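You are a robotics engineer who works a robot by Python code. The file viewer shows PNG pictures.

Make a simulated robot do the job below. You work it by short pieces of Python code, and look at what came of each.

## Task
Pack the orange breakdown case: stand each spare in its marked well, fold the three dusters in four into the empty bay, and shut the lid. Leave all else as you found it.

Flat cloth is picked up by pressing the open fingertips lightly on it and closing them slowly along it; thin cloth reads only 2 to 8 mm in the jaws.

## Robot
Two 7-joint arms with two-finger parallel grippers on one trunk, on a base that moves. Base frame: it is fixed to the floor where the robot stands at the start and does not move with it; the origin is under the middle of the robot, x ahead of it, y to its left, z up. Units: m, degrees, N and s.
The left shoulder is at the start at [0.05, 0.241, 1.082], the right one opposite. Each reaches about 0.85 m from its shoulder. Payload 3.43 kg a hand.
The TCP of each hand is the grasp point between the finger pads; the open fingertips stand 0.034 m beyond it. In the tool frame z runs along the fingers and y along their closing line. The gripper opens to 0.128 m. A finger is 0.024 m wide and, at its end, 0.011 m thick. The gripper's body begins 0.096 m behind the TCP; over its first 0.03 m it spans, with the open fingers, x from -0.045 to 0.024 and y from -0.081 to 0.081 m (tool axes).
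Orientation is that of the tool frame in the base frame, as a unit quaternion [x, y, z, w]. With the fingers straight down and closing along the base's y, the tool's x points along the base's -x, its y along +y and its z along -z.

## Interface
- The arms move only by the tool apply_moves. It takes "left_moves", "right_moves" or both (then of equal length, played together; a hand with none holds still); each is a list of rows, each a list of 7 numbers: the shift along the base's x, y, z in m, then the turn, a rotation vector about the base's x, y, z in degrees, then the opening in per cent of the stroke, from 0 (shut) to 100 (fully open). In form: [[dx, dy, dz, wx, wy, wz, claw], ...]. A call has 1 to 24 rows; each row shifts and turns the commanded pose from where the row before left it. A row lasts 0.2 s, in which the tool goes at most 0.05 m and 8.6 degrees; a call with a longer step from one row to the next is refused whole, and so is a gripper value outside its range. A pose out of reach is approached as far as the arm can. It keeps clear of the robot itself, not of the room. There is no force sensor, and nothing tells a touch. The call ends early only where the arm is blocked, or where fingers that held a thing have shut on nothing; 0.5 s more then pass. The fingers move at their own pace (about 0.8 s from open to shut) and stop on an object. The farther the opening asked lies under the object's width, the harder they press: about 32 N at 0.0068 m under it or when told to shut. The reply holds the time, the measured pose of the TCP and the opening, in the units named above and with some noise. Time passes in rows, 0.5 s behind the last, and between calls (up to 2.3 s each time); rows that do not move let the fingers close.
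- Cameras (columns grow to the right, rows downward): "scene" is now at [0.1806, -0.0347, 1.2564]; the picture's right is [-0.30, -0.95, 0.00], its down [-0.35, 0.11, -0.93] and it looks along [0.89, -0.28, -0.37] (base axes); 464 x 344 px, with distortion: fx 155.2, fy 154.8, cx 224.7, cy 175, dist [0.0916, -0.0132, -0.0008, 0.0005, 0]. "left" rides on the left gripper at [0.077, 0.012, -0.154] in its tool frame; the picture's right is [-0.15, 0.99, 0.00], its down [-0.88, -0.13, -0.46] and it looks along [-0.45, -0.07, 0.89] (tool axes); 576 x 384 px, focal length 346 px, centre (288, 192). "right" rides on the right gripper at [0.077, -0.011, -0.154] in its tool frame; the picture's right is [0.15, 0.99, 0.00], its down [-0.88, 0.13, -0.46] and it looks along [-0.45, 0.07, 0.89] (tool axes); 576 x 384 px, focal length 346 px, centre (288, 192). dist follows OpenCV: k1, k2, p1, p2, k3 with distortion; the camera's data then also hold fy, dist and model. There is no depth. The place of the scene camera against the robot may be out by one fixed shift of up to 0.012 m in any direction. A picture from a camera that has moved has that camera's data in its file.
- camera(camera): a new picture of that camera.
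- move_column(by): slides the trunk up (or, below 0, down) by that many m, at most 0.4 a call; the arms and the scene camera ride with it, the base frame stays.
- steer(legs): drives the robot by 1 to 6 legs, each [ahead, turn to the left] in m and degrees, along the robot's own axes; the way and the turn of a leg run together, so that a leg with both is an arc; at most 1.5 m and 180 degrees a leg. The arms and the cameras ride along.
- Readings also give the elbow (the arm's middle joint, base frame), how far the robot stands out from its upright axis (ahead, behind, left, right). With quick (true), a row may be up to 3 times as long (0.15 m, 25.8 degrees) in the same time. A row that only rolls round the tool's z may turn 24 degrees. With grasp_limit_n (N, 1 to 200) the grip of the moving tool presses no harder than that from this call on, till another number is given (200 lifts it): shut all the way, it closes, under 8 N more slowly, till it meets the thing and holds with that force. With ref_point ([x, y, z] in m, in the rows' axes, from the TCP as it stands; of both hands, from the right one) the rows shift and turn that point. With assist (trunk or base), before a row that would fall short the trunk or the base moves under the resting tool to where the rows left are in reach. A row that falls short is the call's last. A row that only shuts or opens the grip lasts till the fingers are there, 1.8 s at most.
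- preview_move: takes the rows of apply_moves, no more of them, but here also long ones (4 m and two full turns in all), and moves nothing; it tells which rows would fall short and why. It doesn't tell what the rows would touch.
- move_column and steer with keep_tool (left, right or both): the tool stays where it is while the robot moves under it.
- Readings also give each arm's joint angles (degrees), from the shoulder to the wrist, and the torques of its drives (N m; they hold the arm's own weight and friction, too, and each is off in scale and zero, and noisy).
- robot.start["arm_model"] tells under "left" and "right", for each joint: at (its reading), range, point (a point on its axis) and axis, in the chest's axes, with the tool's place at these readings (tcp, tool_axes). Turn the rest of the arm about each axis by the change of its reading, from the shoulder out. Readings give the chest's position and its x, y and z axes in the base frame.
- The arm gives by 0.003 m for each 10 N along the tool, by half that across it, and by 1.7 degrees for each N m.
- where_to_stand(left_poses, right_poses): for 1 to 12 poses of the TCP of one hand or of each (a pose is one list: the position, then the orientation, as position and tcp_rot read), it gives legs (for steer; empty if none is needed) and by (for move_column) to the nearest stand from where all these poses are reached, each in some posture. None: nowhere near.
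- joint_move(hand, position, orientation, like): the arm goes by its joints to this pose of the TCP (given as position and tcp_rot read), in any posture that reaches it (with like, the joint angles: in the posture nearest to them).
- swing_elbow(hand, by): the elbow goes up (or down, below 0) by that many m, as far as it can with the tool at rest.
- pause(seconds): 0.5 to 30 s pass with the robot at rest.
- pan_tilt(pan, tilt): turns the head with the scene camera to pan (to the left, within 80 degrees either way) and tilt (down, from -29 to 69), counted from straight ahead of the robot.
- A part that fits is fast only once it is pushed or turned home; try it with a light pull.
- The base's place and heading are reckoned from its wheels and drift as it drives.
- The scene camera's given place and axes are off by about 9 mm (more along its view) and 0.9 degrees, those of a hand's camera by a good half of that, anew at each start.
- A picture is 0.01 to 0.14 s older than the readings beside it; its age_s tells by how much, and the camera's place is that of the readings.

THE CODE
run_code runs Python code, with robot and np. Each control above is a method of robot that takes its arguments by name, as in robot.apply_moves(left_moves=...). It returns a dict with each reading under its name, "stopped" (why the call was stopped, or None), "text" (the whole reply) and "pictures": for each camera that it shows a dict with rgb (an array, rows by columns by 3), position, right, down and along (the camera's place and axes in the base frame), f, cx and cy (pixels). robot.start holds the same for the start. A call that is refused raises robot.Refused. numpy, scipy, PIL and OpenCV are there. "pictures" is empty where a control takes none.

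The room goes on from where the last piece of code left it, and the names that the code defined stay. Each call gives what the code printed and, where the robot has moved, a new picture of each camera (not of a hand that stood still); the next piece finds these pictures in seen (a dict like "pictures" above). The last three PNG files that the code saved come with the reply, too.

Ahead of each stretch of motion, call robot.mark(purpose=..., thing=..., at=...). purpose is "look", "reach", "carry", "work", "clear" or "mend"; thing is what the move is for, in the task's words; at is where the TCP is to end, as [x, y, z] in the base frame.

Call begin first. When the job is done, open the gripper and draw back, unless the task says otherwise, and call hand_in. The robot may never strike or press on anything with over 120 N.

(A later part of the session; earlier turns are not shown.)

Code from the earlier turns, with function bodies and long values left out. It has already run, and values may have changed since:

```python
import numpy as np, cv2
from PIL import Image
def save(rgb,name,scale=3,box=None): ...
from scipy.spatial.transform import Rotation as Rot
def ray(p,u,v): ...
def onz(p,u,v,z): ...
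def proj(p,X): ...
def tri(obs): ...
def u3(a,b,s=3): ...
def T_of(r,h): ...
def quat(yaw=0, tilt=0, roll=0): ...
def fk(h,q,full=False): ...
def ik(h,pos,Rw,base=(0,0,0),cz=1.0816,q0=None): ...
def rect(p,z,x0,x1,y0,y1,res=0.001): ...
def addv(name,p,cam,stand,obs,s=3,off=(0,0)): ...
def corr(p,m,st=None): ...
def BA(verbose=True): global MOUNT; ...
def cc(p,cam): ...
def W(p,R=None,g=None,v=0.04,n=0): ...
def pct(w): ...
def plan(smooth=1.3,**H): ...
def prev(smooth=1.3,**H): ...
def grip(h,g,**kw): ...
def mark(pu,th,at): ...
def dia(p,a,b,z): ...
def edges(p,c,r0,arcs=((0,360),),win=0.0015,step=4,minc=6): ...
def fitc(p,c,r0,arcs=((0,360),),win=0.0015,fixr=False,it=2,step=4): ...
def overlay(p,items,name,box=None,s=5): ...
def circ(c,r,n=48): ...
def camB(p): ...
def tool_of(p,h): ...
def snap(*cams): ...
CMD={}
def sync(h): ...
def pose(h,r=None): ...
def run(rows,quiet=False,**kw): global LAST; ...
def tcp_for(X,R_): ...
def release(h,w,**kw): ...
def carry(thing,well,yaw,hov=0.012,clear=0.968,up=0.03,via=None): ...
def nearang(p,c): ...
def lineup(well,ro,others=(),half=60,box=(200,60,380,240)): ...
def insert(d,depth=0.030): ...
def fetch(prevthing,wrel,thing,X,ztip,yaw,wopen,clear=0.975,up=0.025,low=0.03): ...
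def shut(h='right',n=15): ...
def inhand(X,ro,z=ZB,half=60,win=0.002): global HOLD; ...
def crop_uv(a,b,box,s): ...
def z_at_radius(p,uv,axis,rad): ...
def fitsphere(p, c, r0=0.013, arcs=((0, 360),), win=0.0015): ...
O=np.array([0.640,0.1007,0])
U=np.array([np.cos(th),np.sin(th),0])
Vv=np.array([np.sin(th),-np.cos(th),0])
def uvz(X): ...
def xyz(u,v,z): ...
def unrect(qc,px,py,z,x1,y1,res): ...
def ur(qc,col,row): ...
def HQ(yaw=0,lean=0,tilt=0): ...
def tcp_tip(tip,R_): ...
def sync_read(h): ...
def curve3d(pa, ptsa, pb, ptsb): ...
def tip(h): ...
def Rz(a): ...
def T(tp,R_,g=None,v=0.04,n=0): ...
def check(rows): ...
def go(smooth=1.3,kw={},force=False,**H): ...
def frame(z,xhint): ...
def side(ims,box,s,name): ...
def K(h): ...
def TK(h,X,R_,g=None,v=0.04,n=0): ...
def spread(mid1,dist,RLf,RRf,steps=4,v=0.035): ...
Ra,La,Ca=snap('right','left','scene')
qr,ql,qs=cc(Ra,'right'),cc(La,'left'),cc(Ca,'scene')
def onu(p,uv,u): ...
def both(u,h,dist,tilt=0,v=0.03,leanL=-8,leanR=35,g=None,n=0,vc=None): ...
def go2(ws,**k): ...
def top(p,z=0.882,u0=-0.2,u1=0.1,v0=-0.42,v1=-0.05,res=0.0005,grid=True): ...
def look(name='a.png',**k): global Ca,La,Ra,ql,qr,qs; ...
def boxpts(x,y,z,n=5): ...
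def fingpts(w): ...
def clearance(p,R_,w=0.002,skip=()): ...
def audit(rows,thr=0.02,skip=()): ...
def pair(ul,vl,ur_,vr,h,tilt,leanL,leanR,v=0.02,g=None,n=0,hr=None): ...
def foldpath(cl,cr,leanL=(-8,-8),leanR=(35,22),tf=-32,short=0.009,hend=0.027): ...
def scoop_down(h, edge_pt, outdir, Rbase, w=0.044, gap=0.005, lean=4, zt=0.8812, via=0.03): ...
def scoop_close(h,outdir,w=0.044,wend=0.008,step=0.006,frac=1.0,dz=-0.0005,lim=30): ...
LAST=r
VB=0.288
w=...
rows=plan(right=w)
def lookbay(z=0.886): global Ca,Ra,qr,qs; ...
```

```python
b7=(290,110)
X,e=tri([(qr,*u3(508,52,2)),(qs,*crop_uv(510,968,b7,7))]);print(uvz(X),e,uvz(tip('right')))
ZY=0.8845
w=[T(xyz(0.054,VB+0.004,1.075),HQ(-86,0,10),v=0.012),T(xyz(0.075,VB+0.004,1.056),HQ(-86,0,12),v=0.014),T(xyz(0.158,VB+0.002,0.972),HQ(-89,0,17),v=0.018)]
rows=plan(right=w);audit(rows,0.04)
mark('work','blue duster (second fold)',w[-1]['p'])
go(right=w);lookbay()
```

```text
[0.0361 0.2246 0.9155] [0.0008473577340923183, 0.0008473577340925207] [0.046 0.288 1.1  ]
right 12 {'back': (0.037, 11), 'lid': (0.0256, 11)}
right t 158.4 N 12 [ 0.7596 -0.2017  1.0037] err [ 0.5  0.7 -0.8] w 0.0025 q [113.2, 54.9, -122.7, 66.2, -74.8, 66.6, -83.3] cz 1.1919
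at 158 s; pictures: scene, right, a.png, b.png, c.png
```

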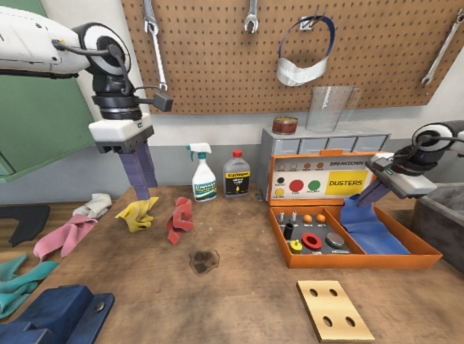

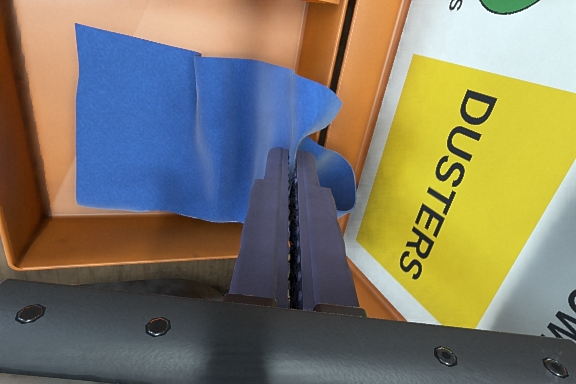

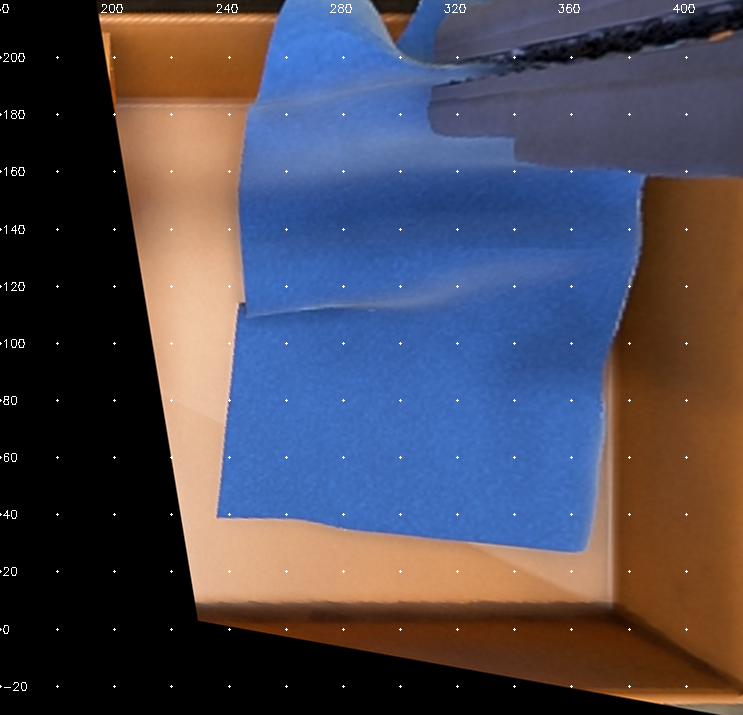

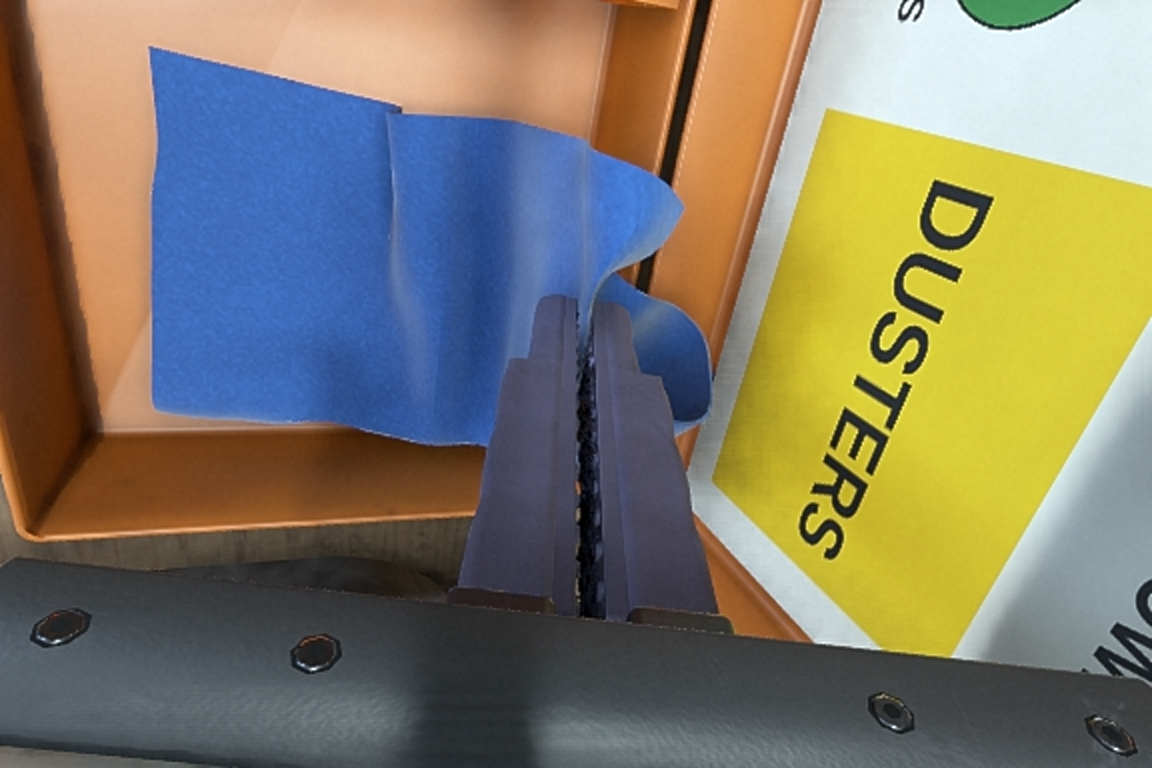

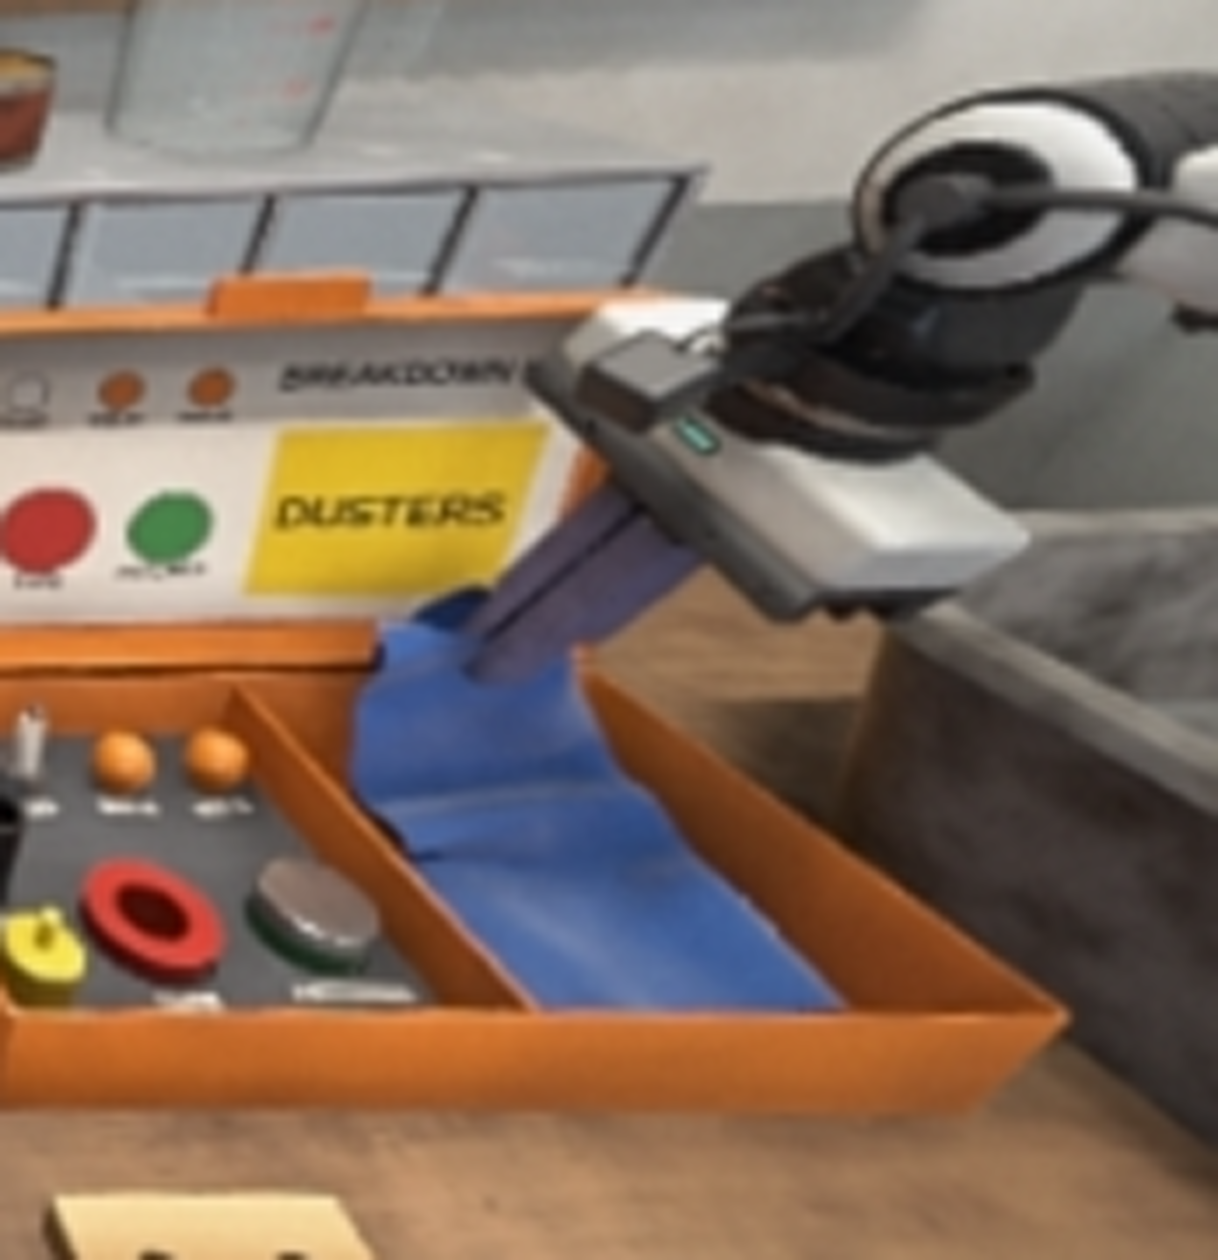

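```python
ptsR=[u3(*q,2) for q in ((150,47),(280,77),(402,107),(390,115),(450,117),(520,123),(585,142),(640,170),(683,207))]
for X,e in curve3d(qs,[crop_uv(*q,b7,7) for q in ((410,857),(385,825),(360,800),(354,760),(355,710),(372,665),(380,630))],qr,ptsR): print(uvz(X),round(e,4))
for q in ptsR:
    o,d=ray(qr,*q);print(q,uvz(o+d*(0.24-(o-O)@Vv)/(d@Vv)))
print(uvz(qr['position']))
```

```text
[0.1032 0.2408 0.9006] 0.0001
[0.1228 0.2436 0.9   ] 0.0001
[0.1385 0.2426 0.9001] 0.0001
[0.1471 0.2395 0.9191] 0.0
[0.1566 0.2381 0.944 ] 0.0
[0.1563 0.2358 0.9738] 0.0
[0.1615 0.237  0.9914] 0.0
(74.75, 23.25) [0.0314 0.24   0.8476]
(139.75, 38.25) [0.0753 0.24   0.8811]
(200.75, 53.25) [0.1121 0.24   0.9135]
(194.75, 57.25) [0.1073 0.24   0.9325]
(224.75, 58.25) [0.1258 0.24   0.9215]
(259.75, 61.25) [0.1493 0.24   0.9148]
(292.25, 70.75) [0.1648 0.24   0.9371]
(319.75, 84.75) [0.1691 0.24   0.9726]
(341.25, 103.25) [0.1646 0.24   1.01  ]
[0.0929 0.2085 1.1472]
at 158 s; pictures: none, as the robot has not moved
```

```python
w=[T(xyz(0.150,0.296,0.958),HQ(-92,0,26),v=0.012),T(xyz(0.118,0.299,0.940),HQ(-94,0,40),v=0.012),T(xyz(0.091,0.299,0.912),HQ(-94,0,48),v=0.012)]
rows=plan(right=w);audit(rows,0.04)
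go(right=w);lookbay()
```

```text
right 11 {'bench': (0.0225, 10), 'front': (0.0146, 10), 'back': (0.0323, 1), 'lid': (0.0269, 0)}
right t 161.0 N 11 [ 0.6766 -0.2027  0.9338] err [ 0.4  0.6 -1. ] w 0.0025 q [107.8, 91.0, -126.2, 108.8, -126.3, 29.8, -46.1] cz 1.1913
at 161 s; pictures: scene, right, a.png, b.png, c.png
```

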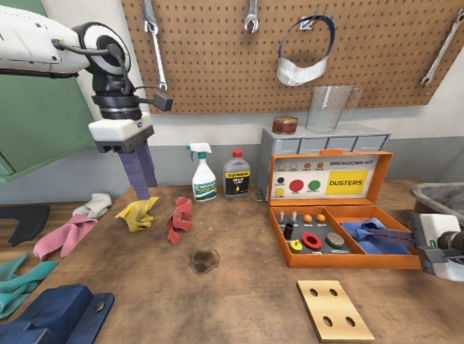

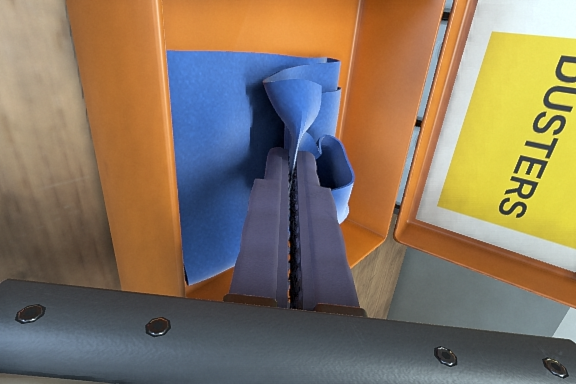

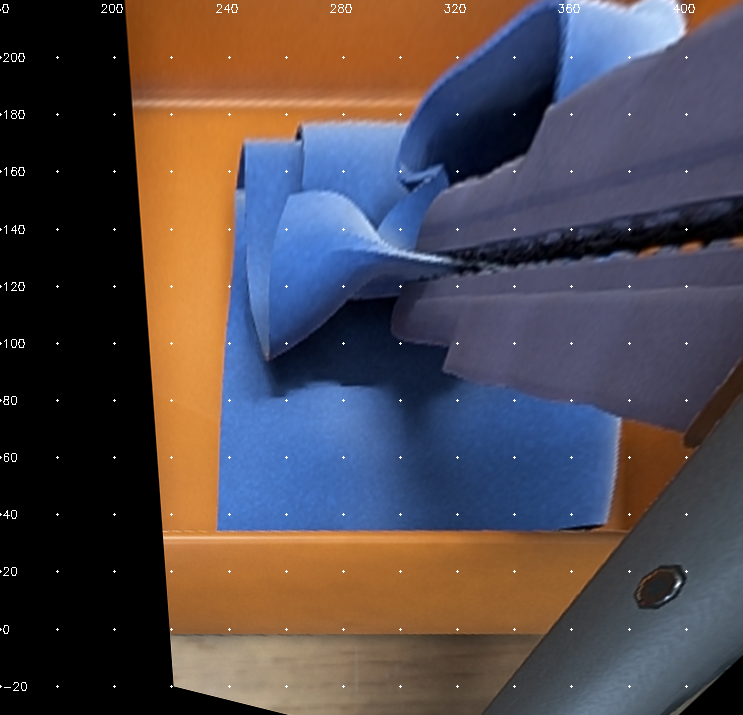

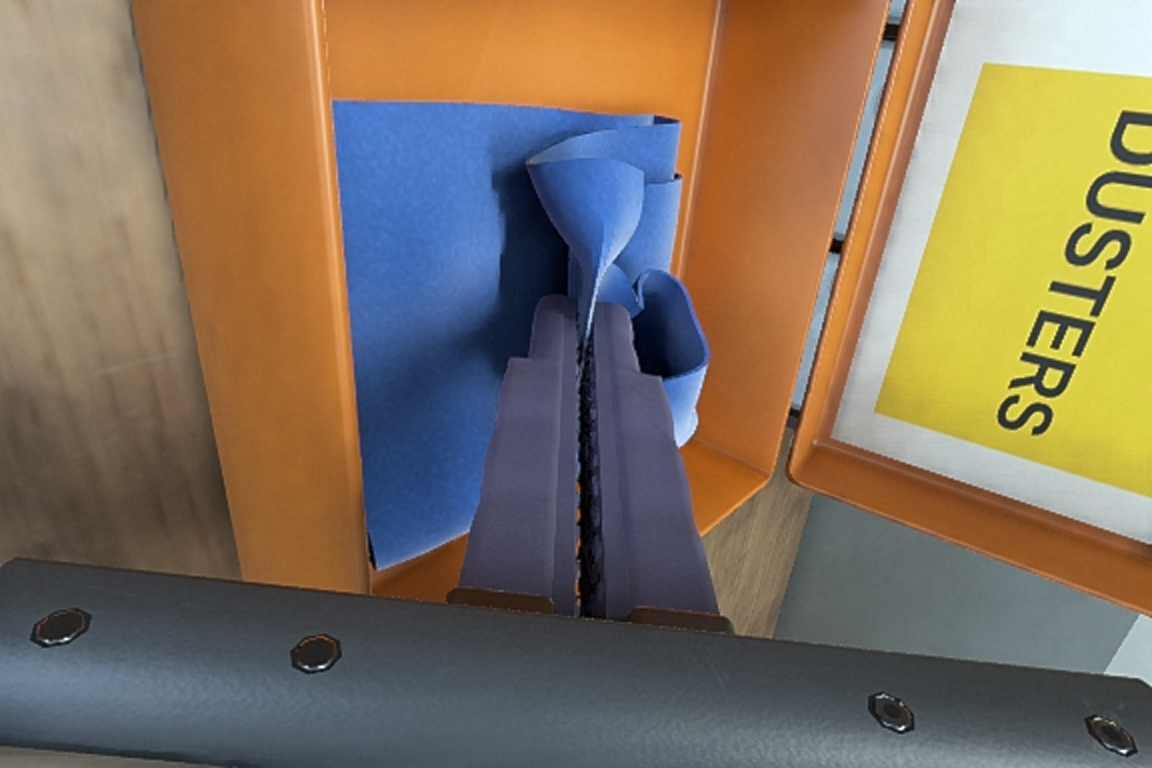

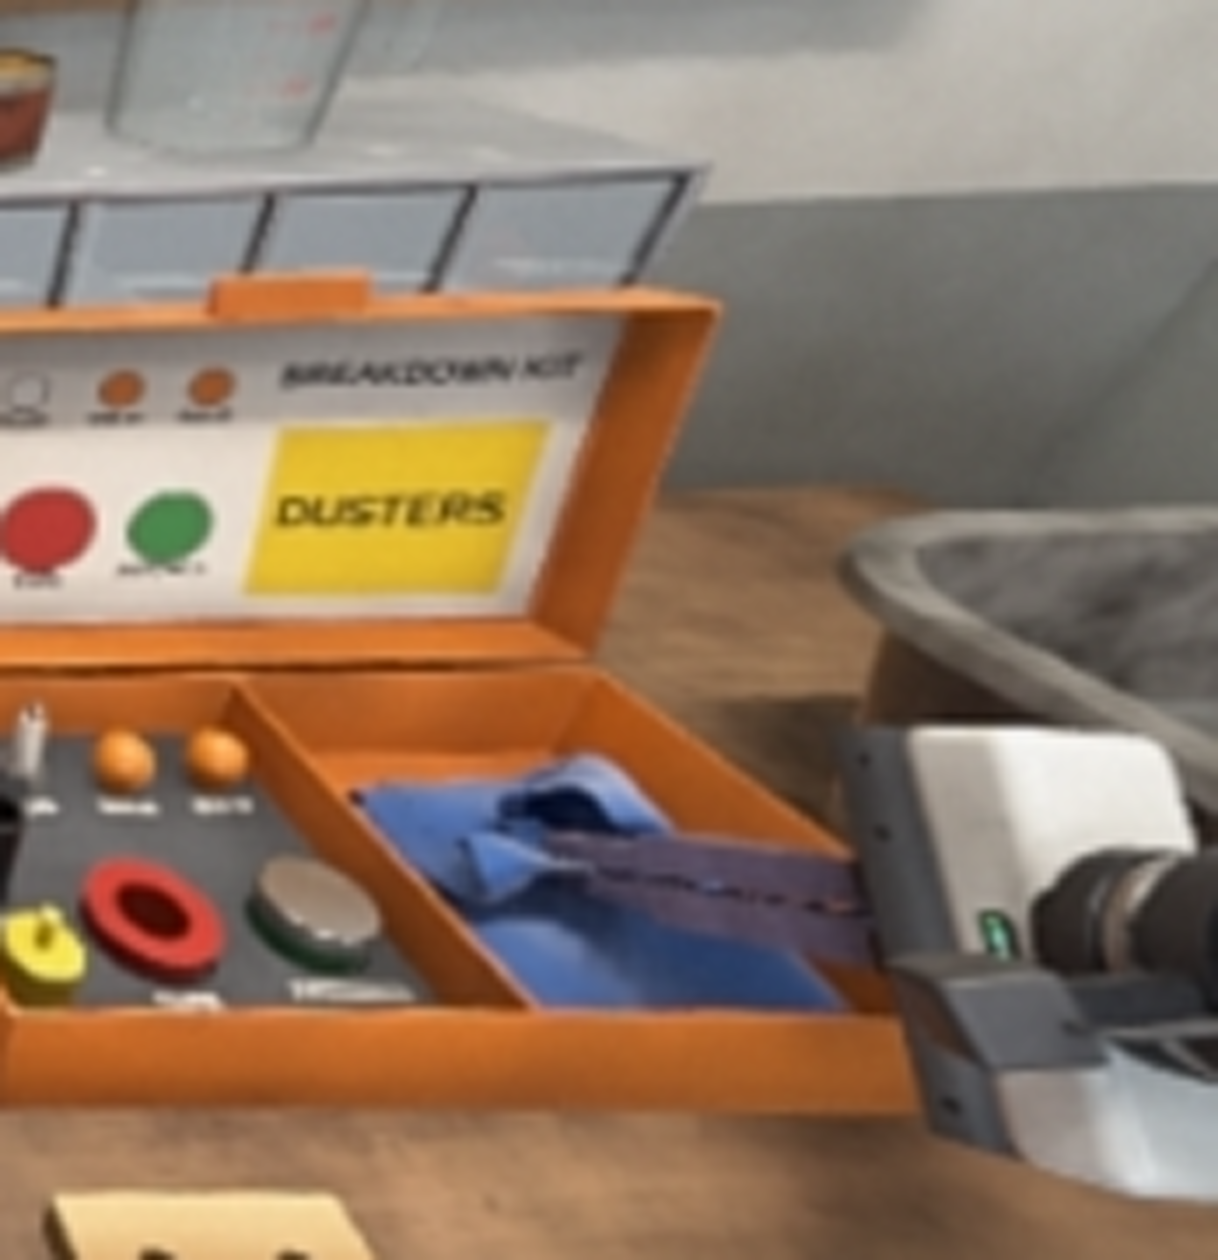

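```python
p0,R0_=CMD['right'];zz=R0_.apply([0,0,1])
mark('clear','blue duster',xyz(0.06,0.29,1.02))
release('right',0.022)
w=[W(p0-0.045*zz-0.008*U,v=0.014),T(xyz(0.05,0.295,0.985),HQ(-92,0,18),v=0.025)]
rows=plan(right=w);audit(rows,0.04)
go(right=w)
```

```text
right 9 {'bench': (0.0175, 0), 'front': (0.0009, 2)}
right t 164.1 N 9 [ 0.6512 -0.1963  1.0169] err [ 0.7  0.4 -0.4] w 0.0216 q [113.2, 78.9, -107.9, 96.1, -90.5, 77.1, -70.1] cz 1.1913
at 164 s; pictures: scene, right
```

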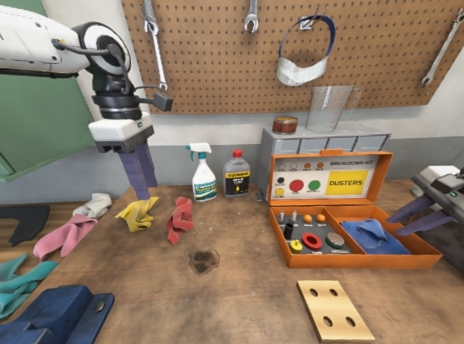

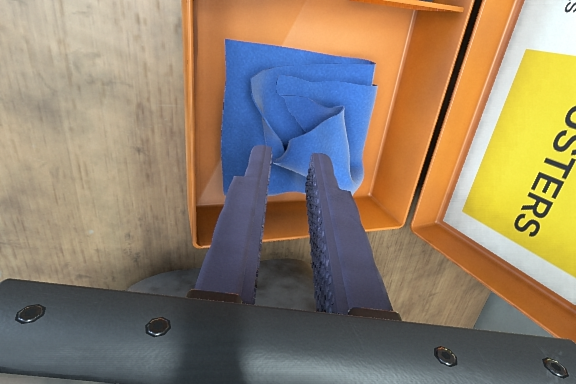

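```python
lookbay(0.89)
```

```text
at 164 s; pictures: a.png, b.png, c.png
```

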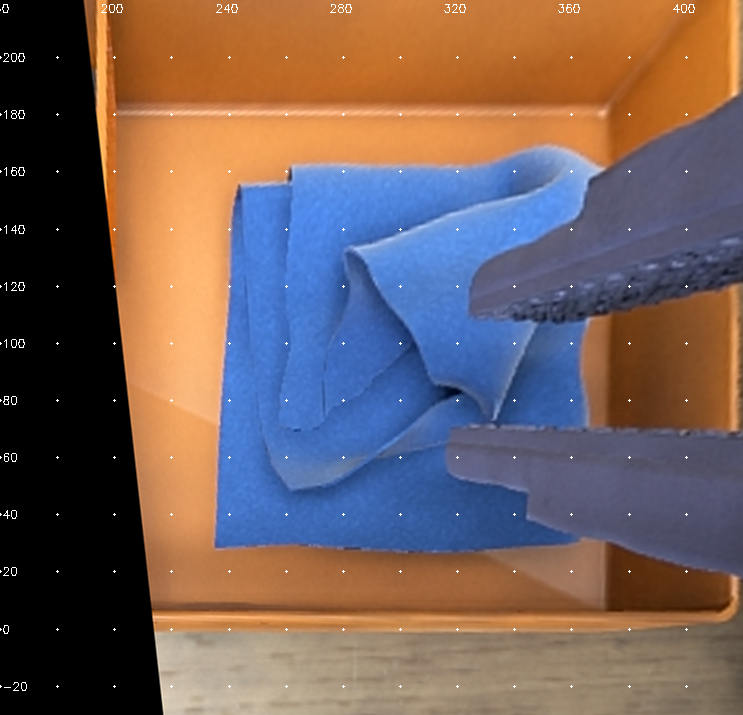

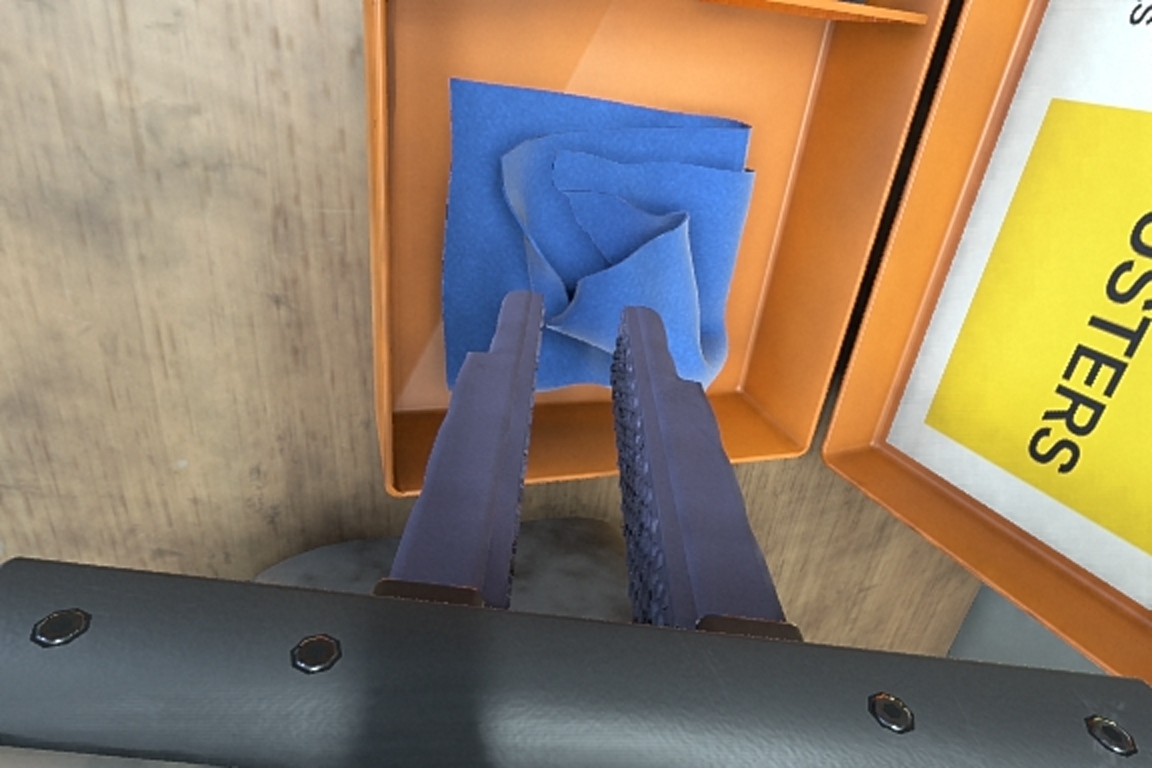

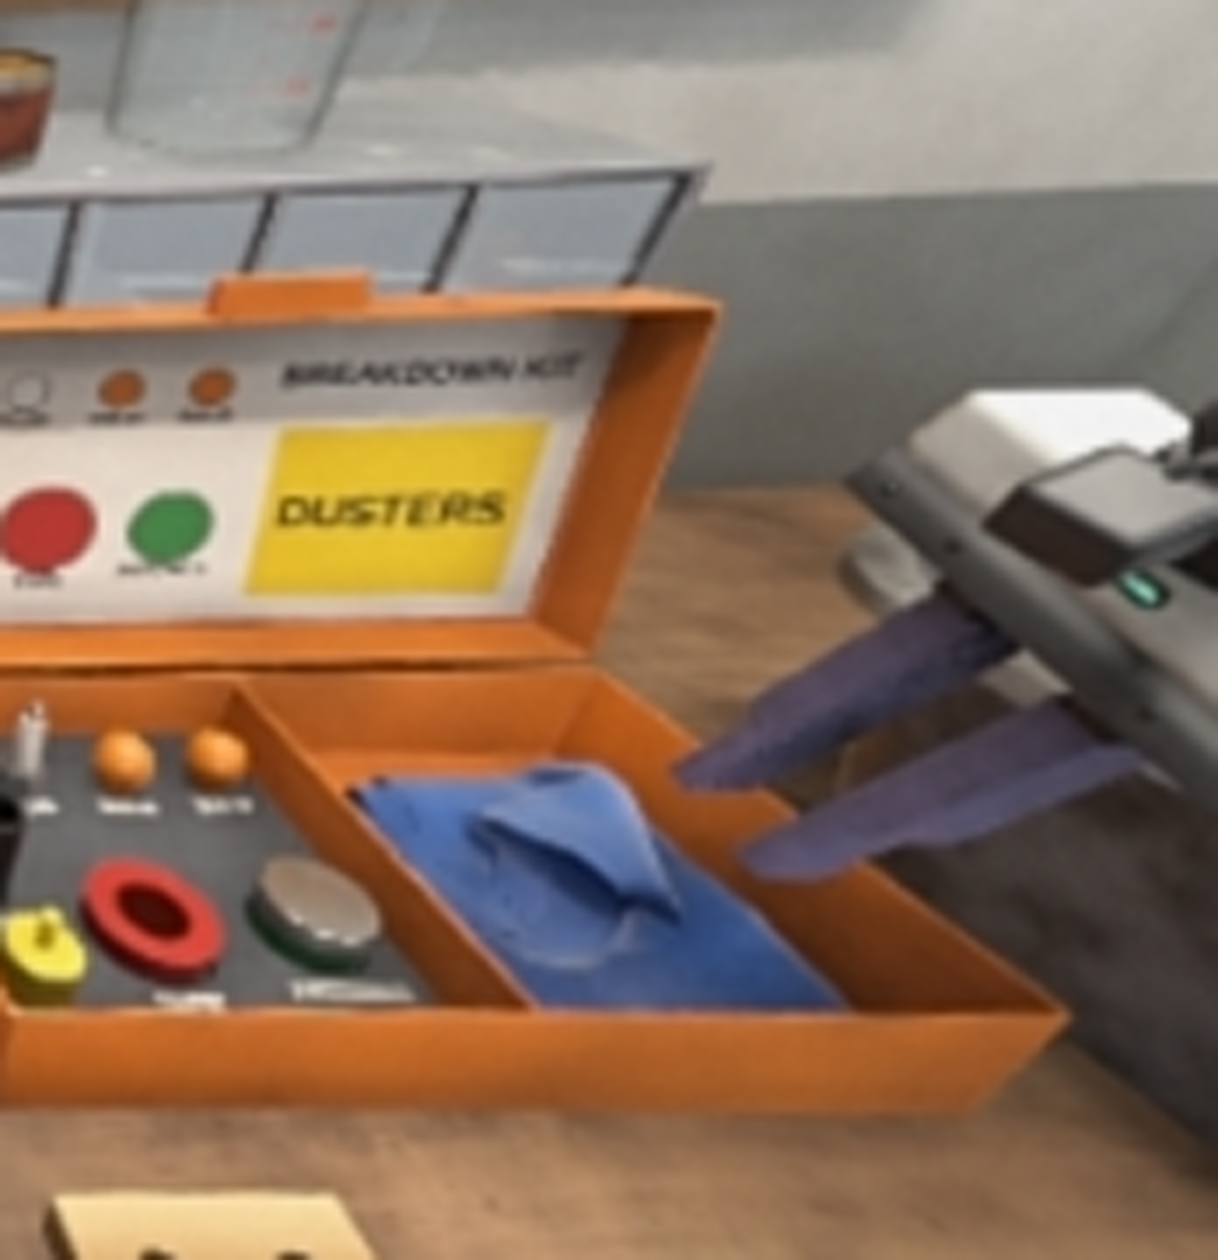

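```python
Rprev=qr
def safe(rows,thr=0.004,skip=('bench',)):
    bad={}
    for h,v in rows.items():
        p,R_=CMD[h]
        for i,w in enumerate(v):
            p=p+np.array(w[:3]);R_=Rot.from_rotvec(w[3:6],degrees=True)*R_
            for k,d in clearance(p,R_,w[6]*0.00128).items():
                if k not in skip and d<thr: bad[(h,k)]=min(bad.get((h,k),(9,0)),(round(d,4),i))
    return bad
def go(smooth=1.3,kw={},force=False,thr=0.004,skip=('bench',),**H):
    rows=plan(smooth,**H);txt=check(rows);bad=safe(rows,thr,skip)
    if ('every row' not in txt or bad) and not force: raise RuntimeError('not moved: '+txt+str(bad))
    return run(rows,**kw)
print(uvz(tri([(qr,*u3(688,212,2)),(qs,*crop_uv(478,822,b7,7))])[0]))
mark('mend','blue duster (flipped corner)',xyz(0.12,0.295,0.935))
go(right=[T(xyz(0.118,0.297,0.955),HQ(-105,0,14),pct(0.046),v=0.025)])
lookbay(0.9);save(Ra['rgb'],'b.png',4,(120,0,460,280));save(Rprev['rgb'],'c.png',6,(200,20,400,220))
```

```text
[0.118  0.276  0.9112]
right t 165.5 N 5 [ 0.7204 -0.2056  0.987 ] err [ 0.1 -0.  -1. ] w 0.0456 q [105.1, 63.0, -108.1, 74.1, -85.1, 73.7, -63.9] cz 1.1913
at 165 s; pictures: scene, right, a.png, b.png, c.png
```

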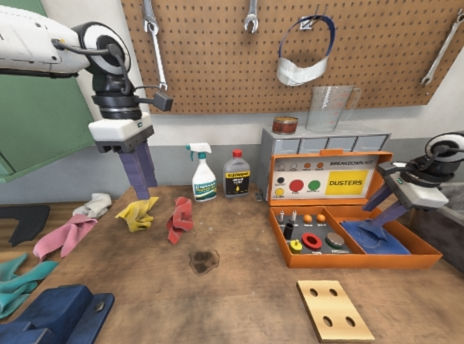

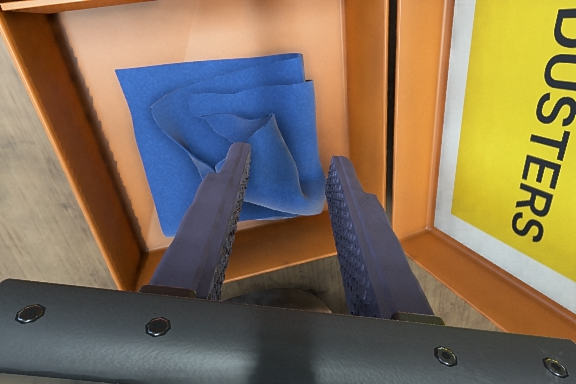

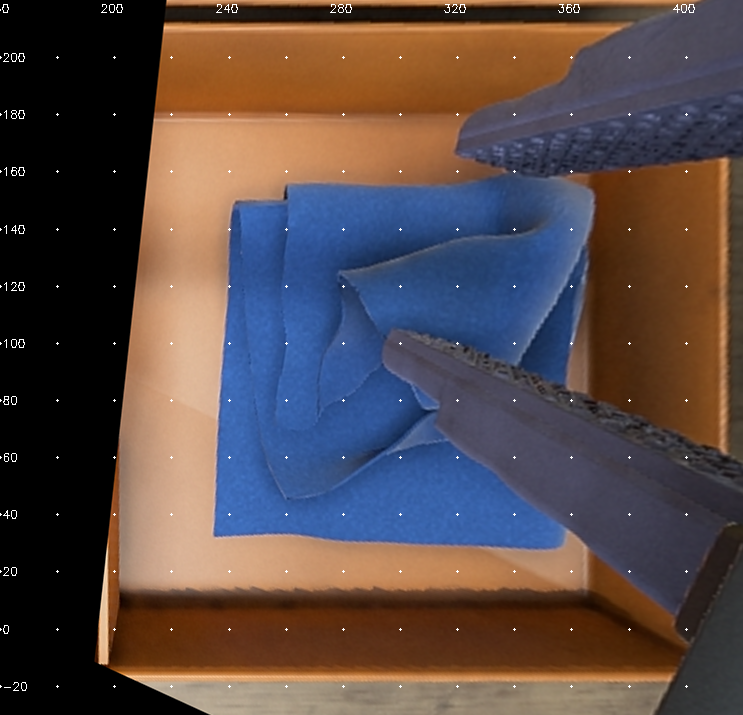

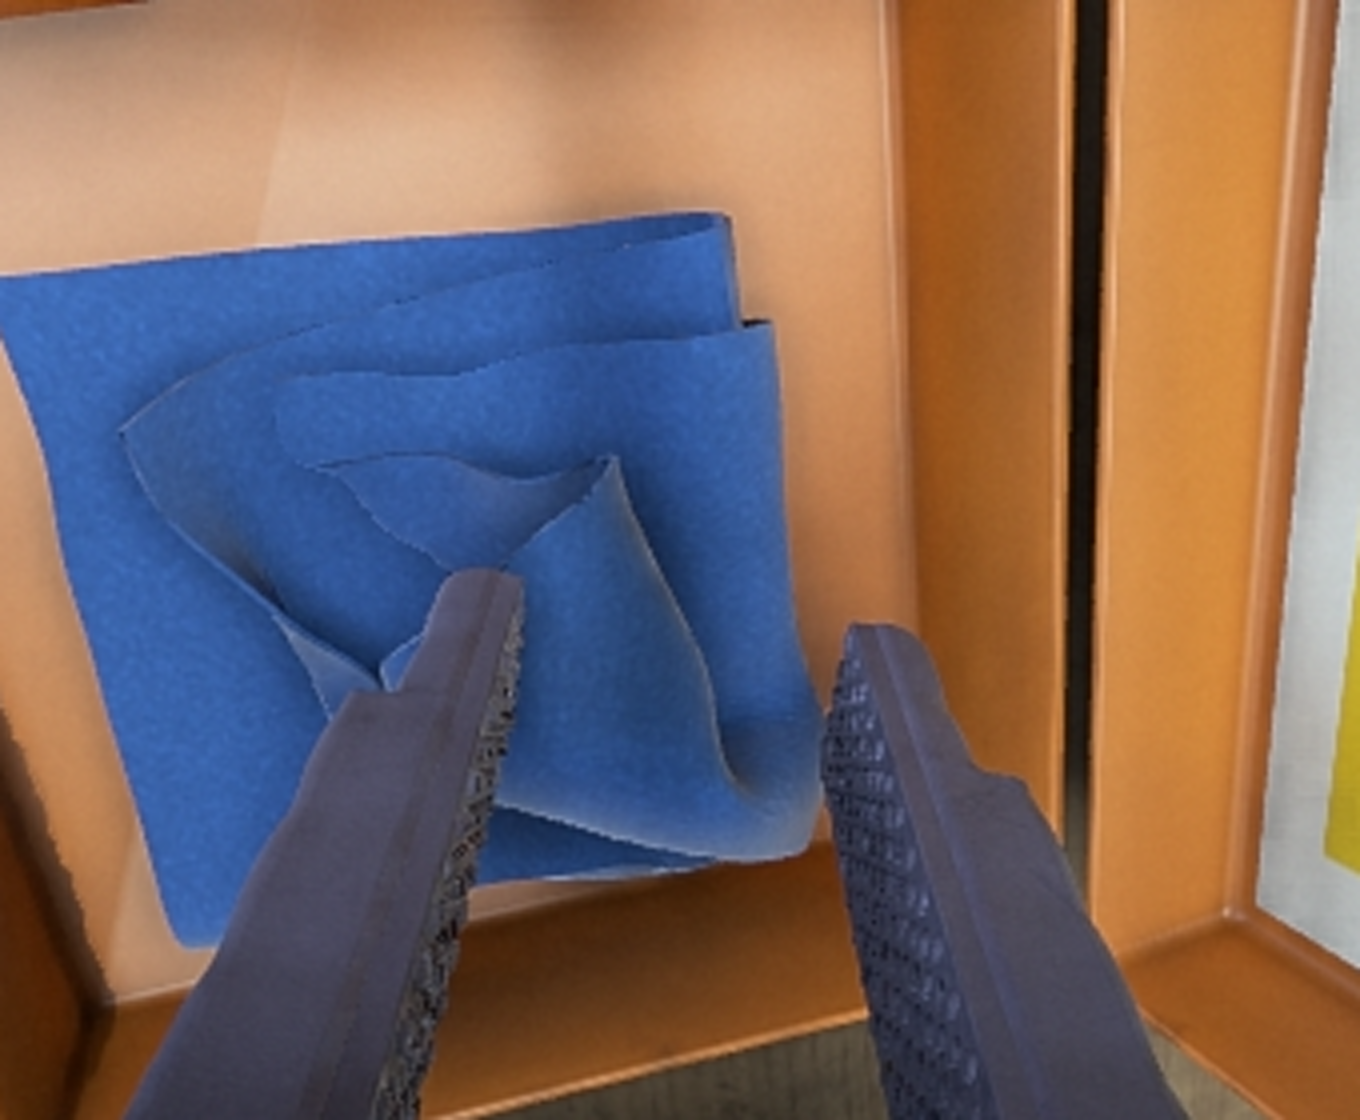

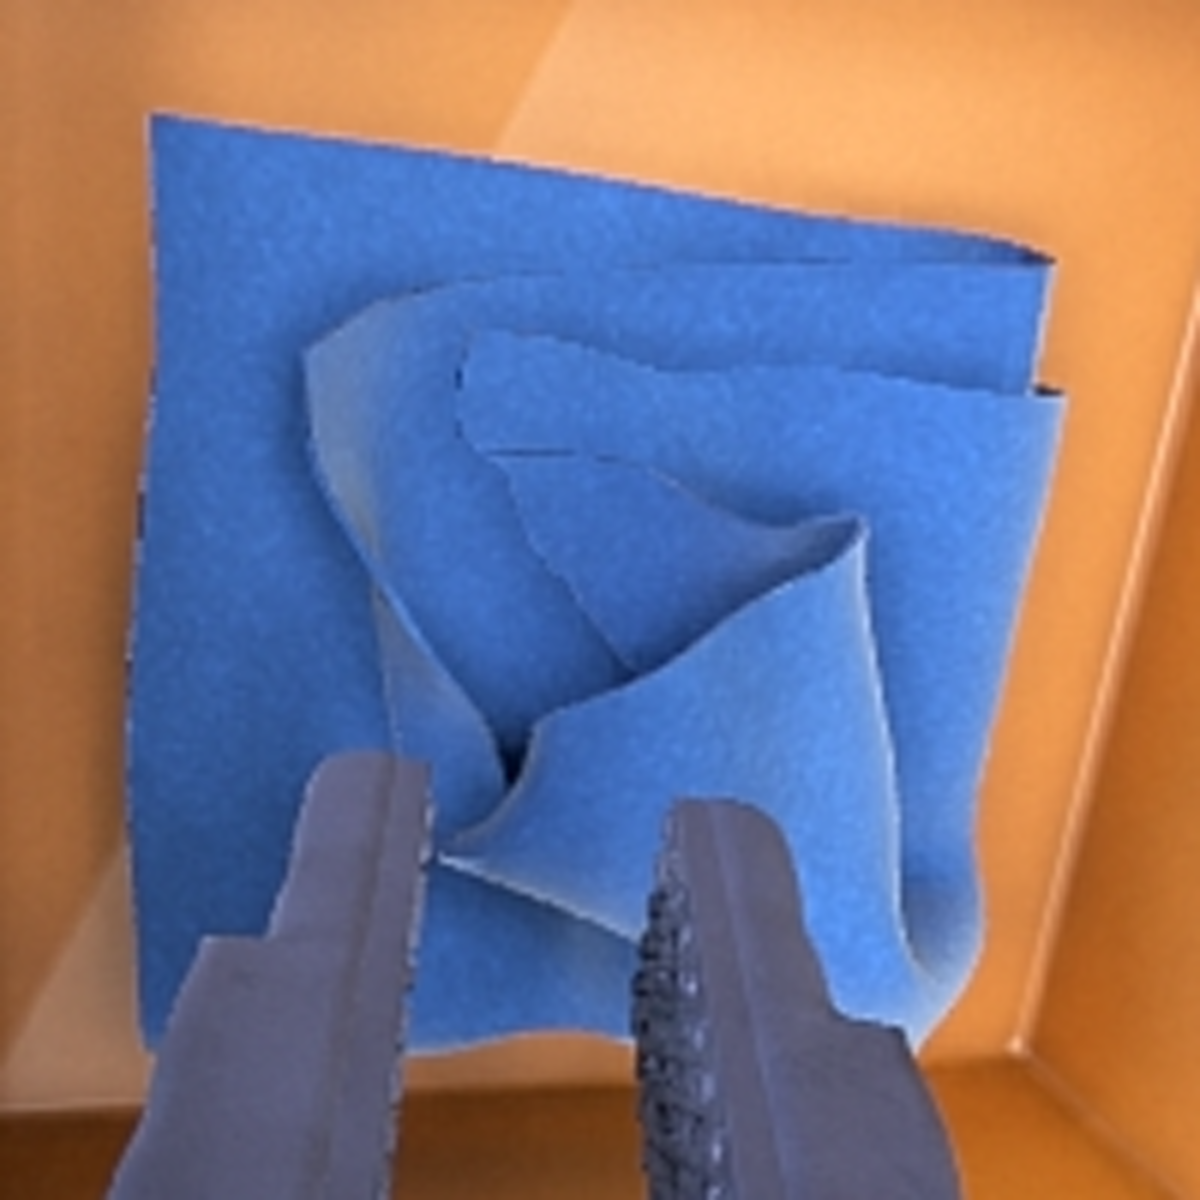

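```python
for k,(a,b) in dict(tip=((863,520),(612,457)),kink=((535,718),(385,668)),crease=((495,456),(320,467)),o=((472,335),(285,380)),a=((305,355),(120,432)),spineO=((1066,397),(773,323)),spineI=((1055,262),(728,216)),ridge=((905,945),(728,772)),Iedge=((378,585),(278,615))).items():
    X,e=tri([(Rprev,*crop_uv(*a,(200,20),6)),(qr,*crop_uv(*b,(120,0),4))]);print(k,uvz(X),round(e[0],4))
print(uvz(onz(Rprev,*crop_uv(440,857,(200,20),6),0.905)))
```

```text
tip [0.1231 0.2764 0.908 ] 0.0
kink [0.0781 0.3041 0.9109] 0.0005
crease [0.0747 0.2731 0.893 ] 0.0001
o [0.0721 0.2589 0.8861] 0.0
a [0.0459 0.2598 0.9022] 0.0001
spineO [0.1558 0.2604 0.8998] 0.0001
spineI [0.1497 0.2425 0.8994] 0.0002
ridge [0.1335 0.333  0.9236] 0.0005
Iedge [0.061  0.2948 0.8915] 0.0033
[0.0684 0.326  0.905 ]
at 165 s; pictures: none, as the robot has not moved
```

```python
Rg=HQ(-128,0,10)
go(right=[T(xyz(0.1165,0.285,0.928),Rg,v=0.015),T(xyz(0.1165,0.285,0.8995),Rg,v=0.01)]);a,=snap('right')
run({'right':[[0,0,0,0,0,0,pct(x)] for x in (0.036,0.026,0.016,0,0)]},grasp_limit_n=30);b,=snap('right')
side((a,b),(150,20,430,280),3.3,'a.png')
```

```text
right t 167.5 N 8 [ 0.7228 -0.1933  0.9324] err [ 0.5  0.4 -0.6] w 0.0458 q [99.9, 58.6, -111.4, 70.2, -82.8, 70.1, -40.9] cz 1.1922
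right t 169.7 N 5 [ 0.7229 -0.1933  0.9323] err [ 0.6  0.4 -0.7] w 0.0027 q [99.9, 58.6, -111.4, 70.3, -82.9, 70.0, -40.9] cz 1.1922
at 170 s; pictures: scene, right, a.png
```

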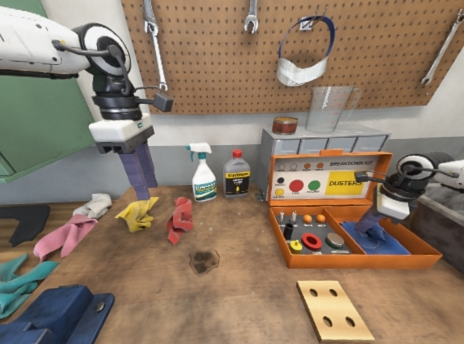

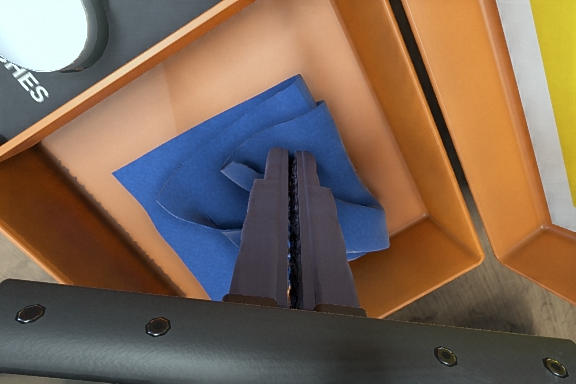

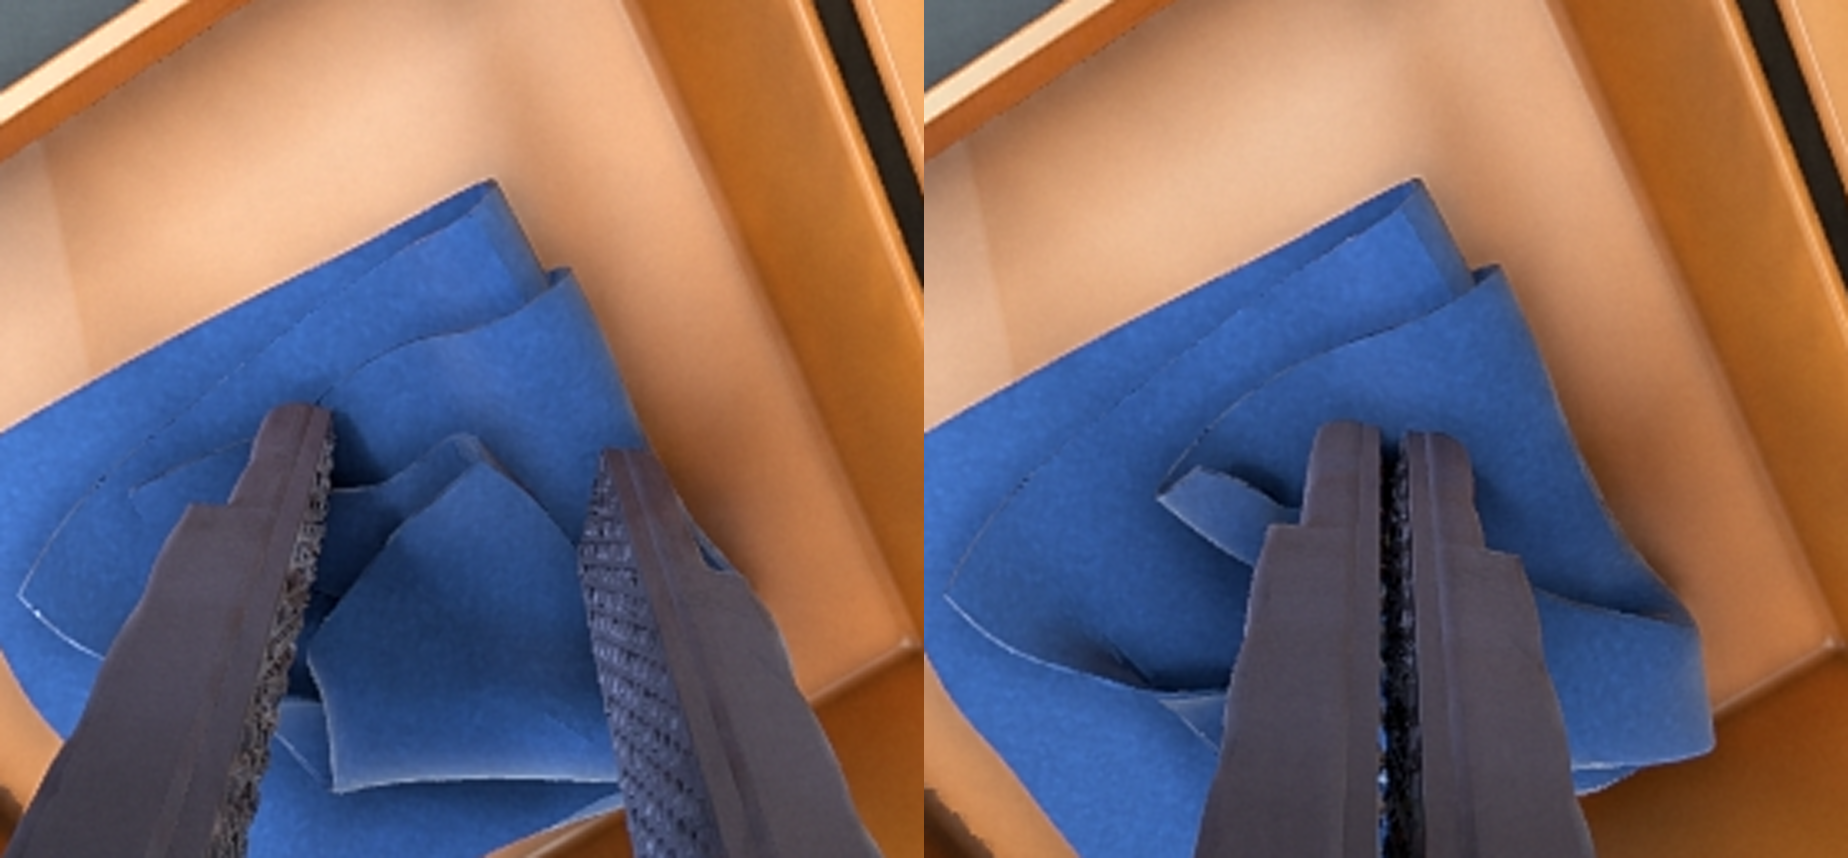

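```python
go(right=[T(xyz(0.105,0.298,0.932),HQ(-122,0,8),v=0.012),T(xyz(0.075,0.322,0.938),HQ(-108,0,8),v=0.012),T(xyz(0.048,0.332,0.910),HQ(-96,0,8),v=0.012)])
lookbay(0.895)
```

```text
right t 172.3 N 11 [ 0.6513 -0.2337  0.9435] err [ 0.6  0.2 -0.2] w 0.0027 q [102.9, 71.9, -109.9, 80.3, -86.2, 75.3, -75.6] cz 1.1922
at 172 s; pictures: scene, right, a.png, b.png, c.png
```

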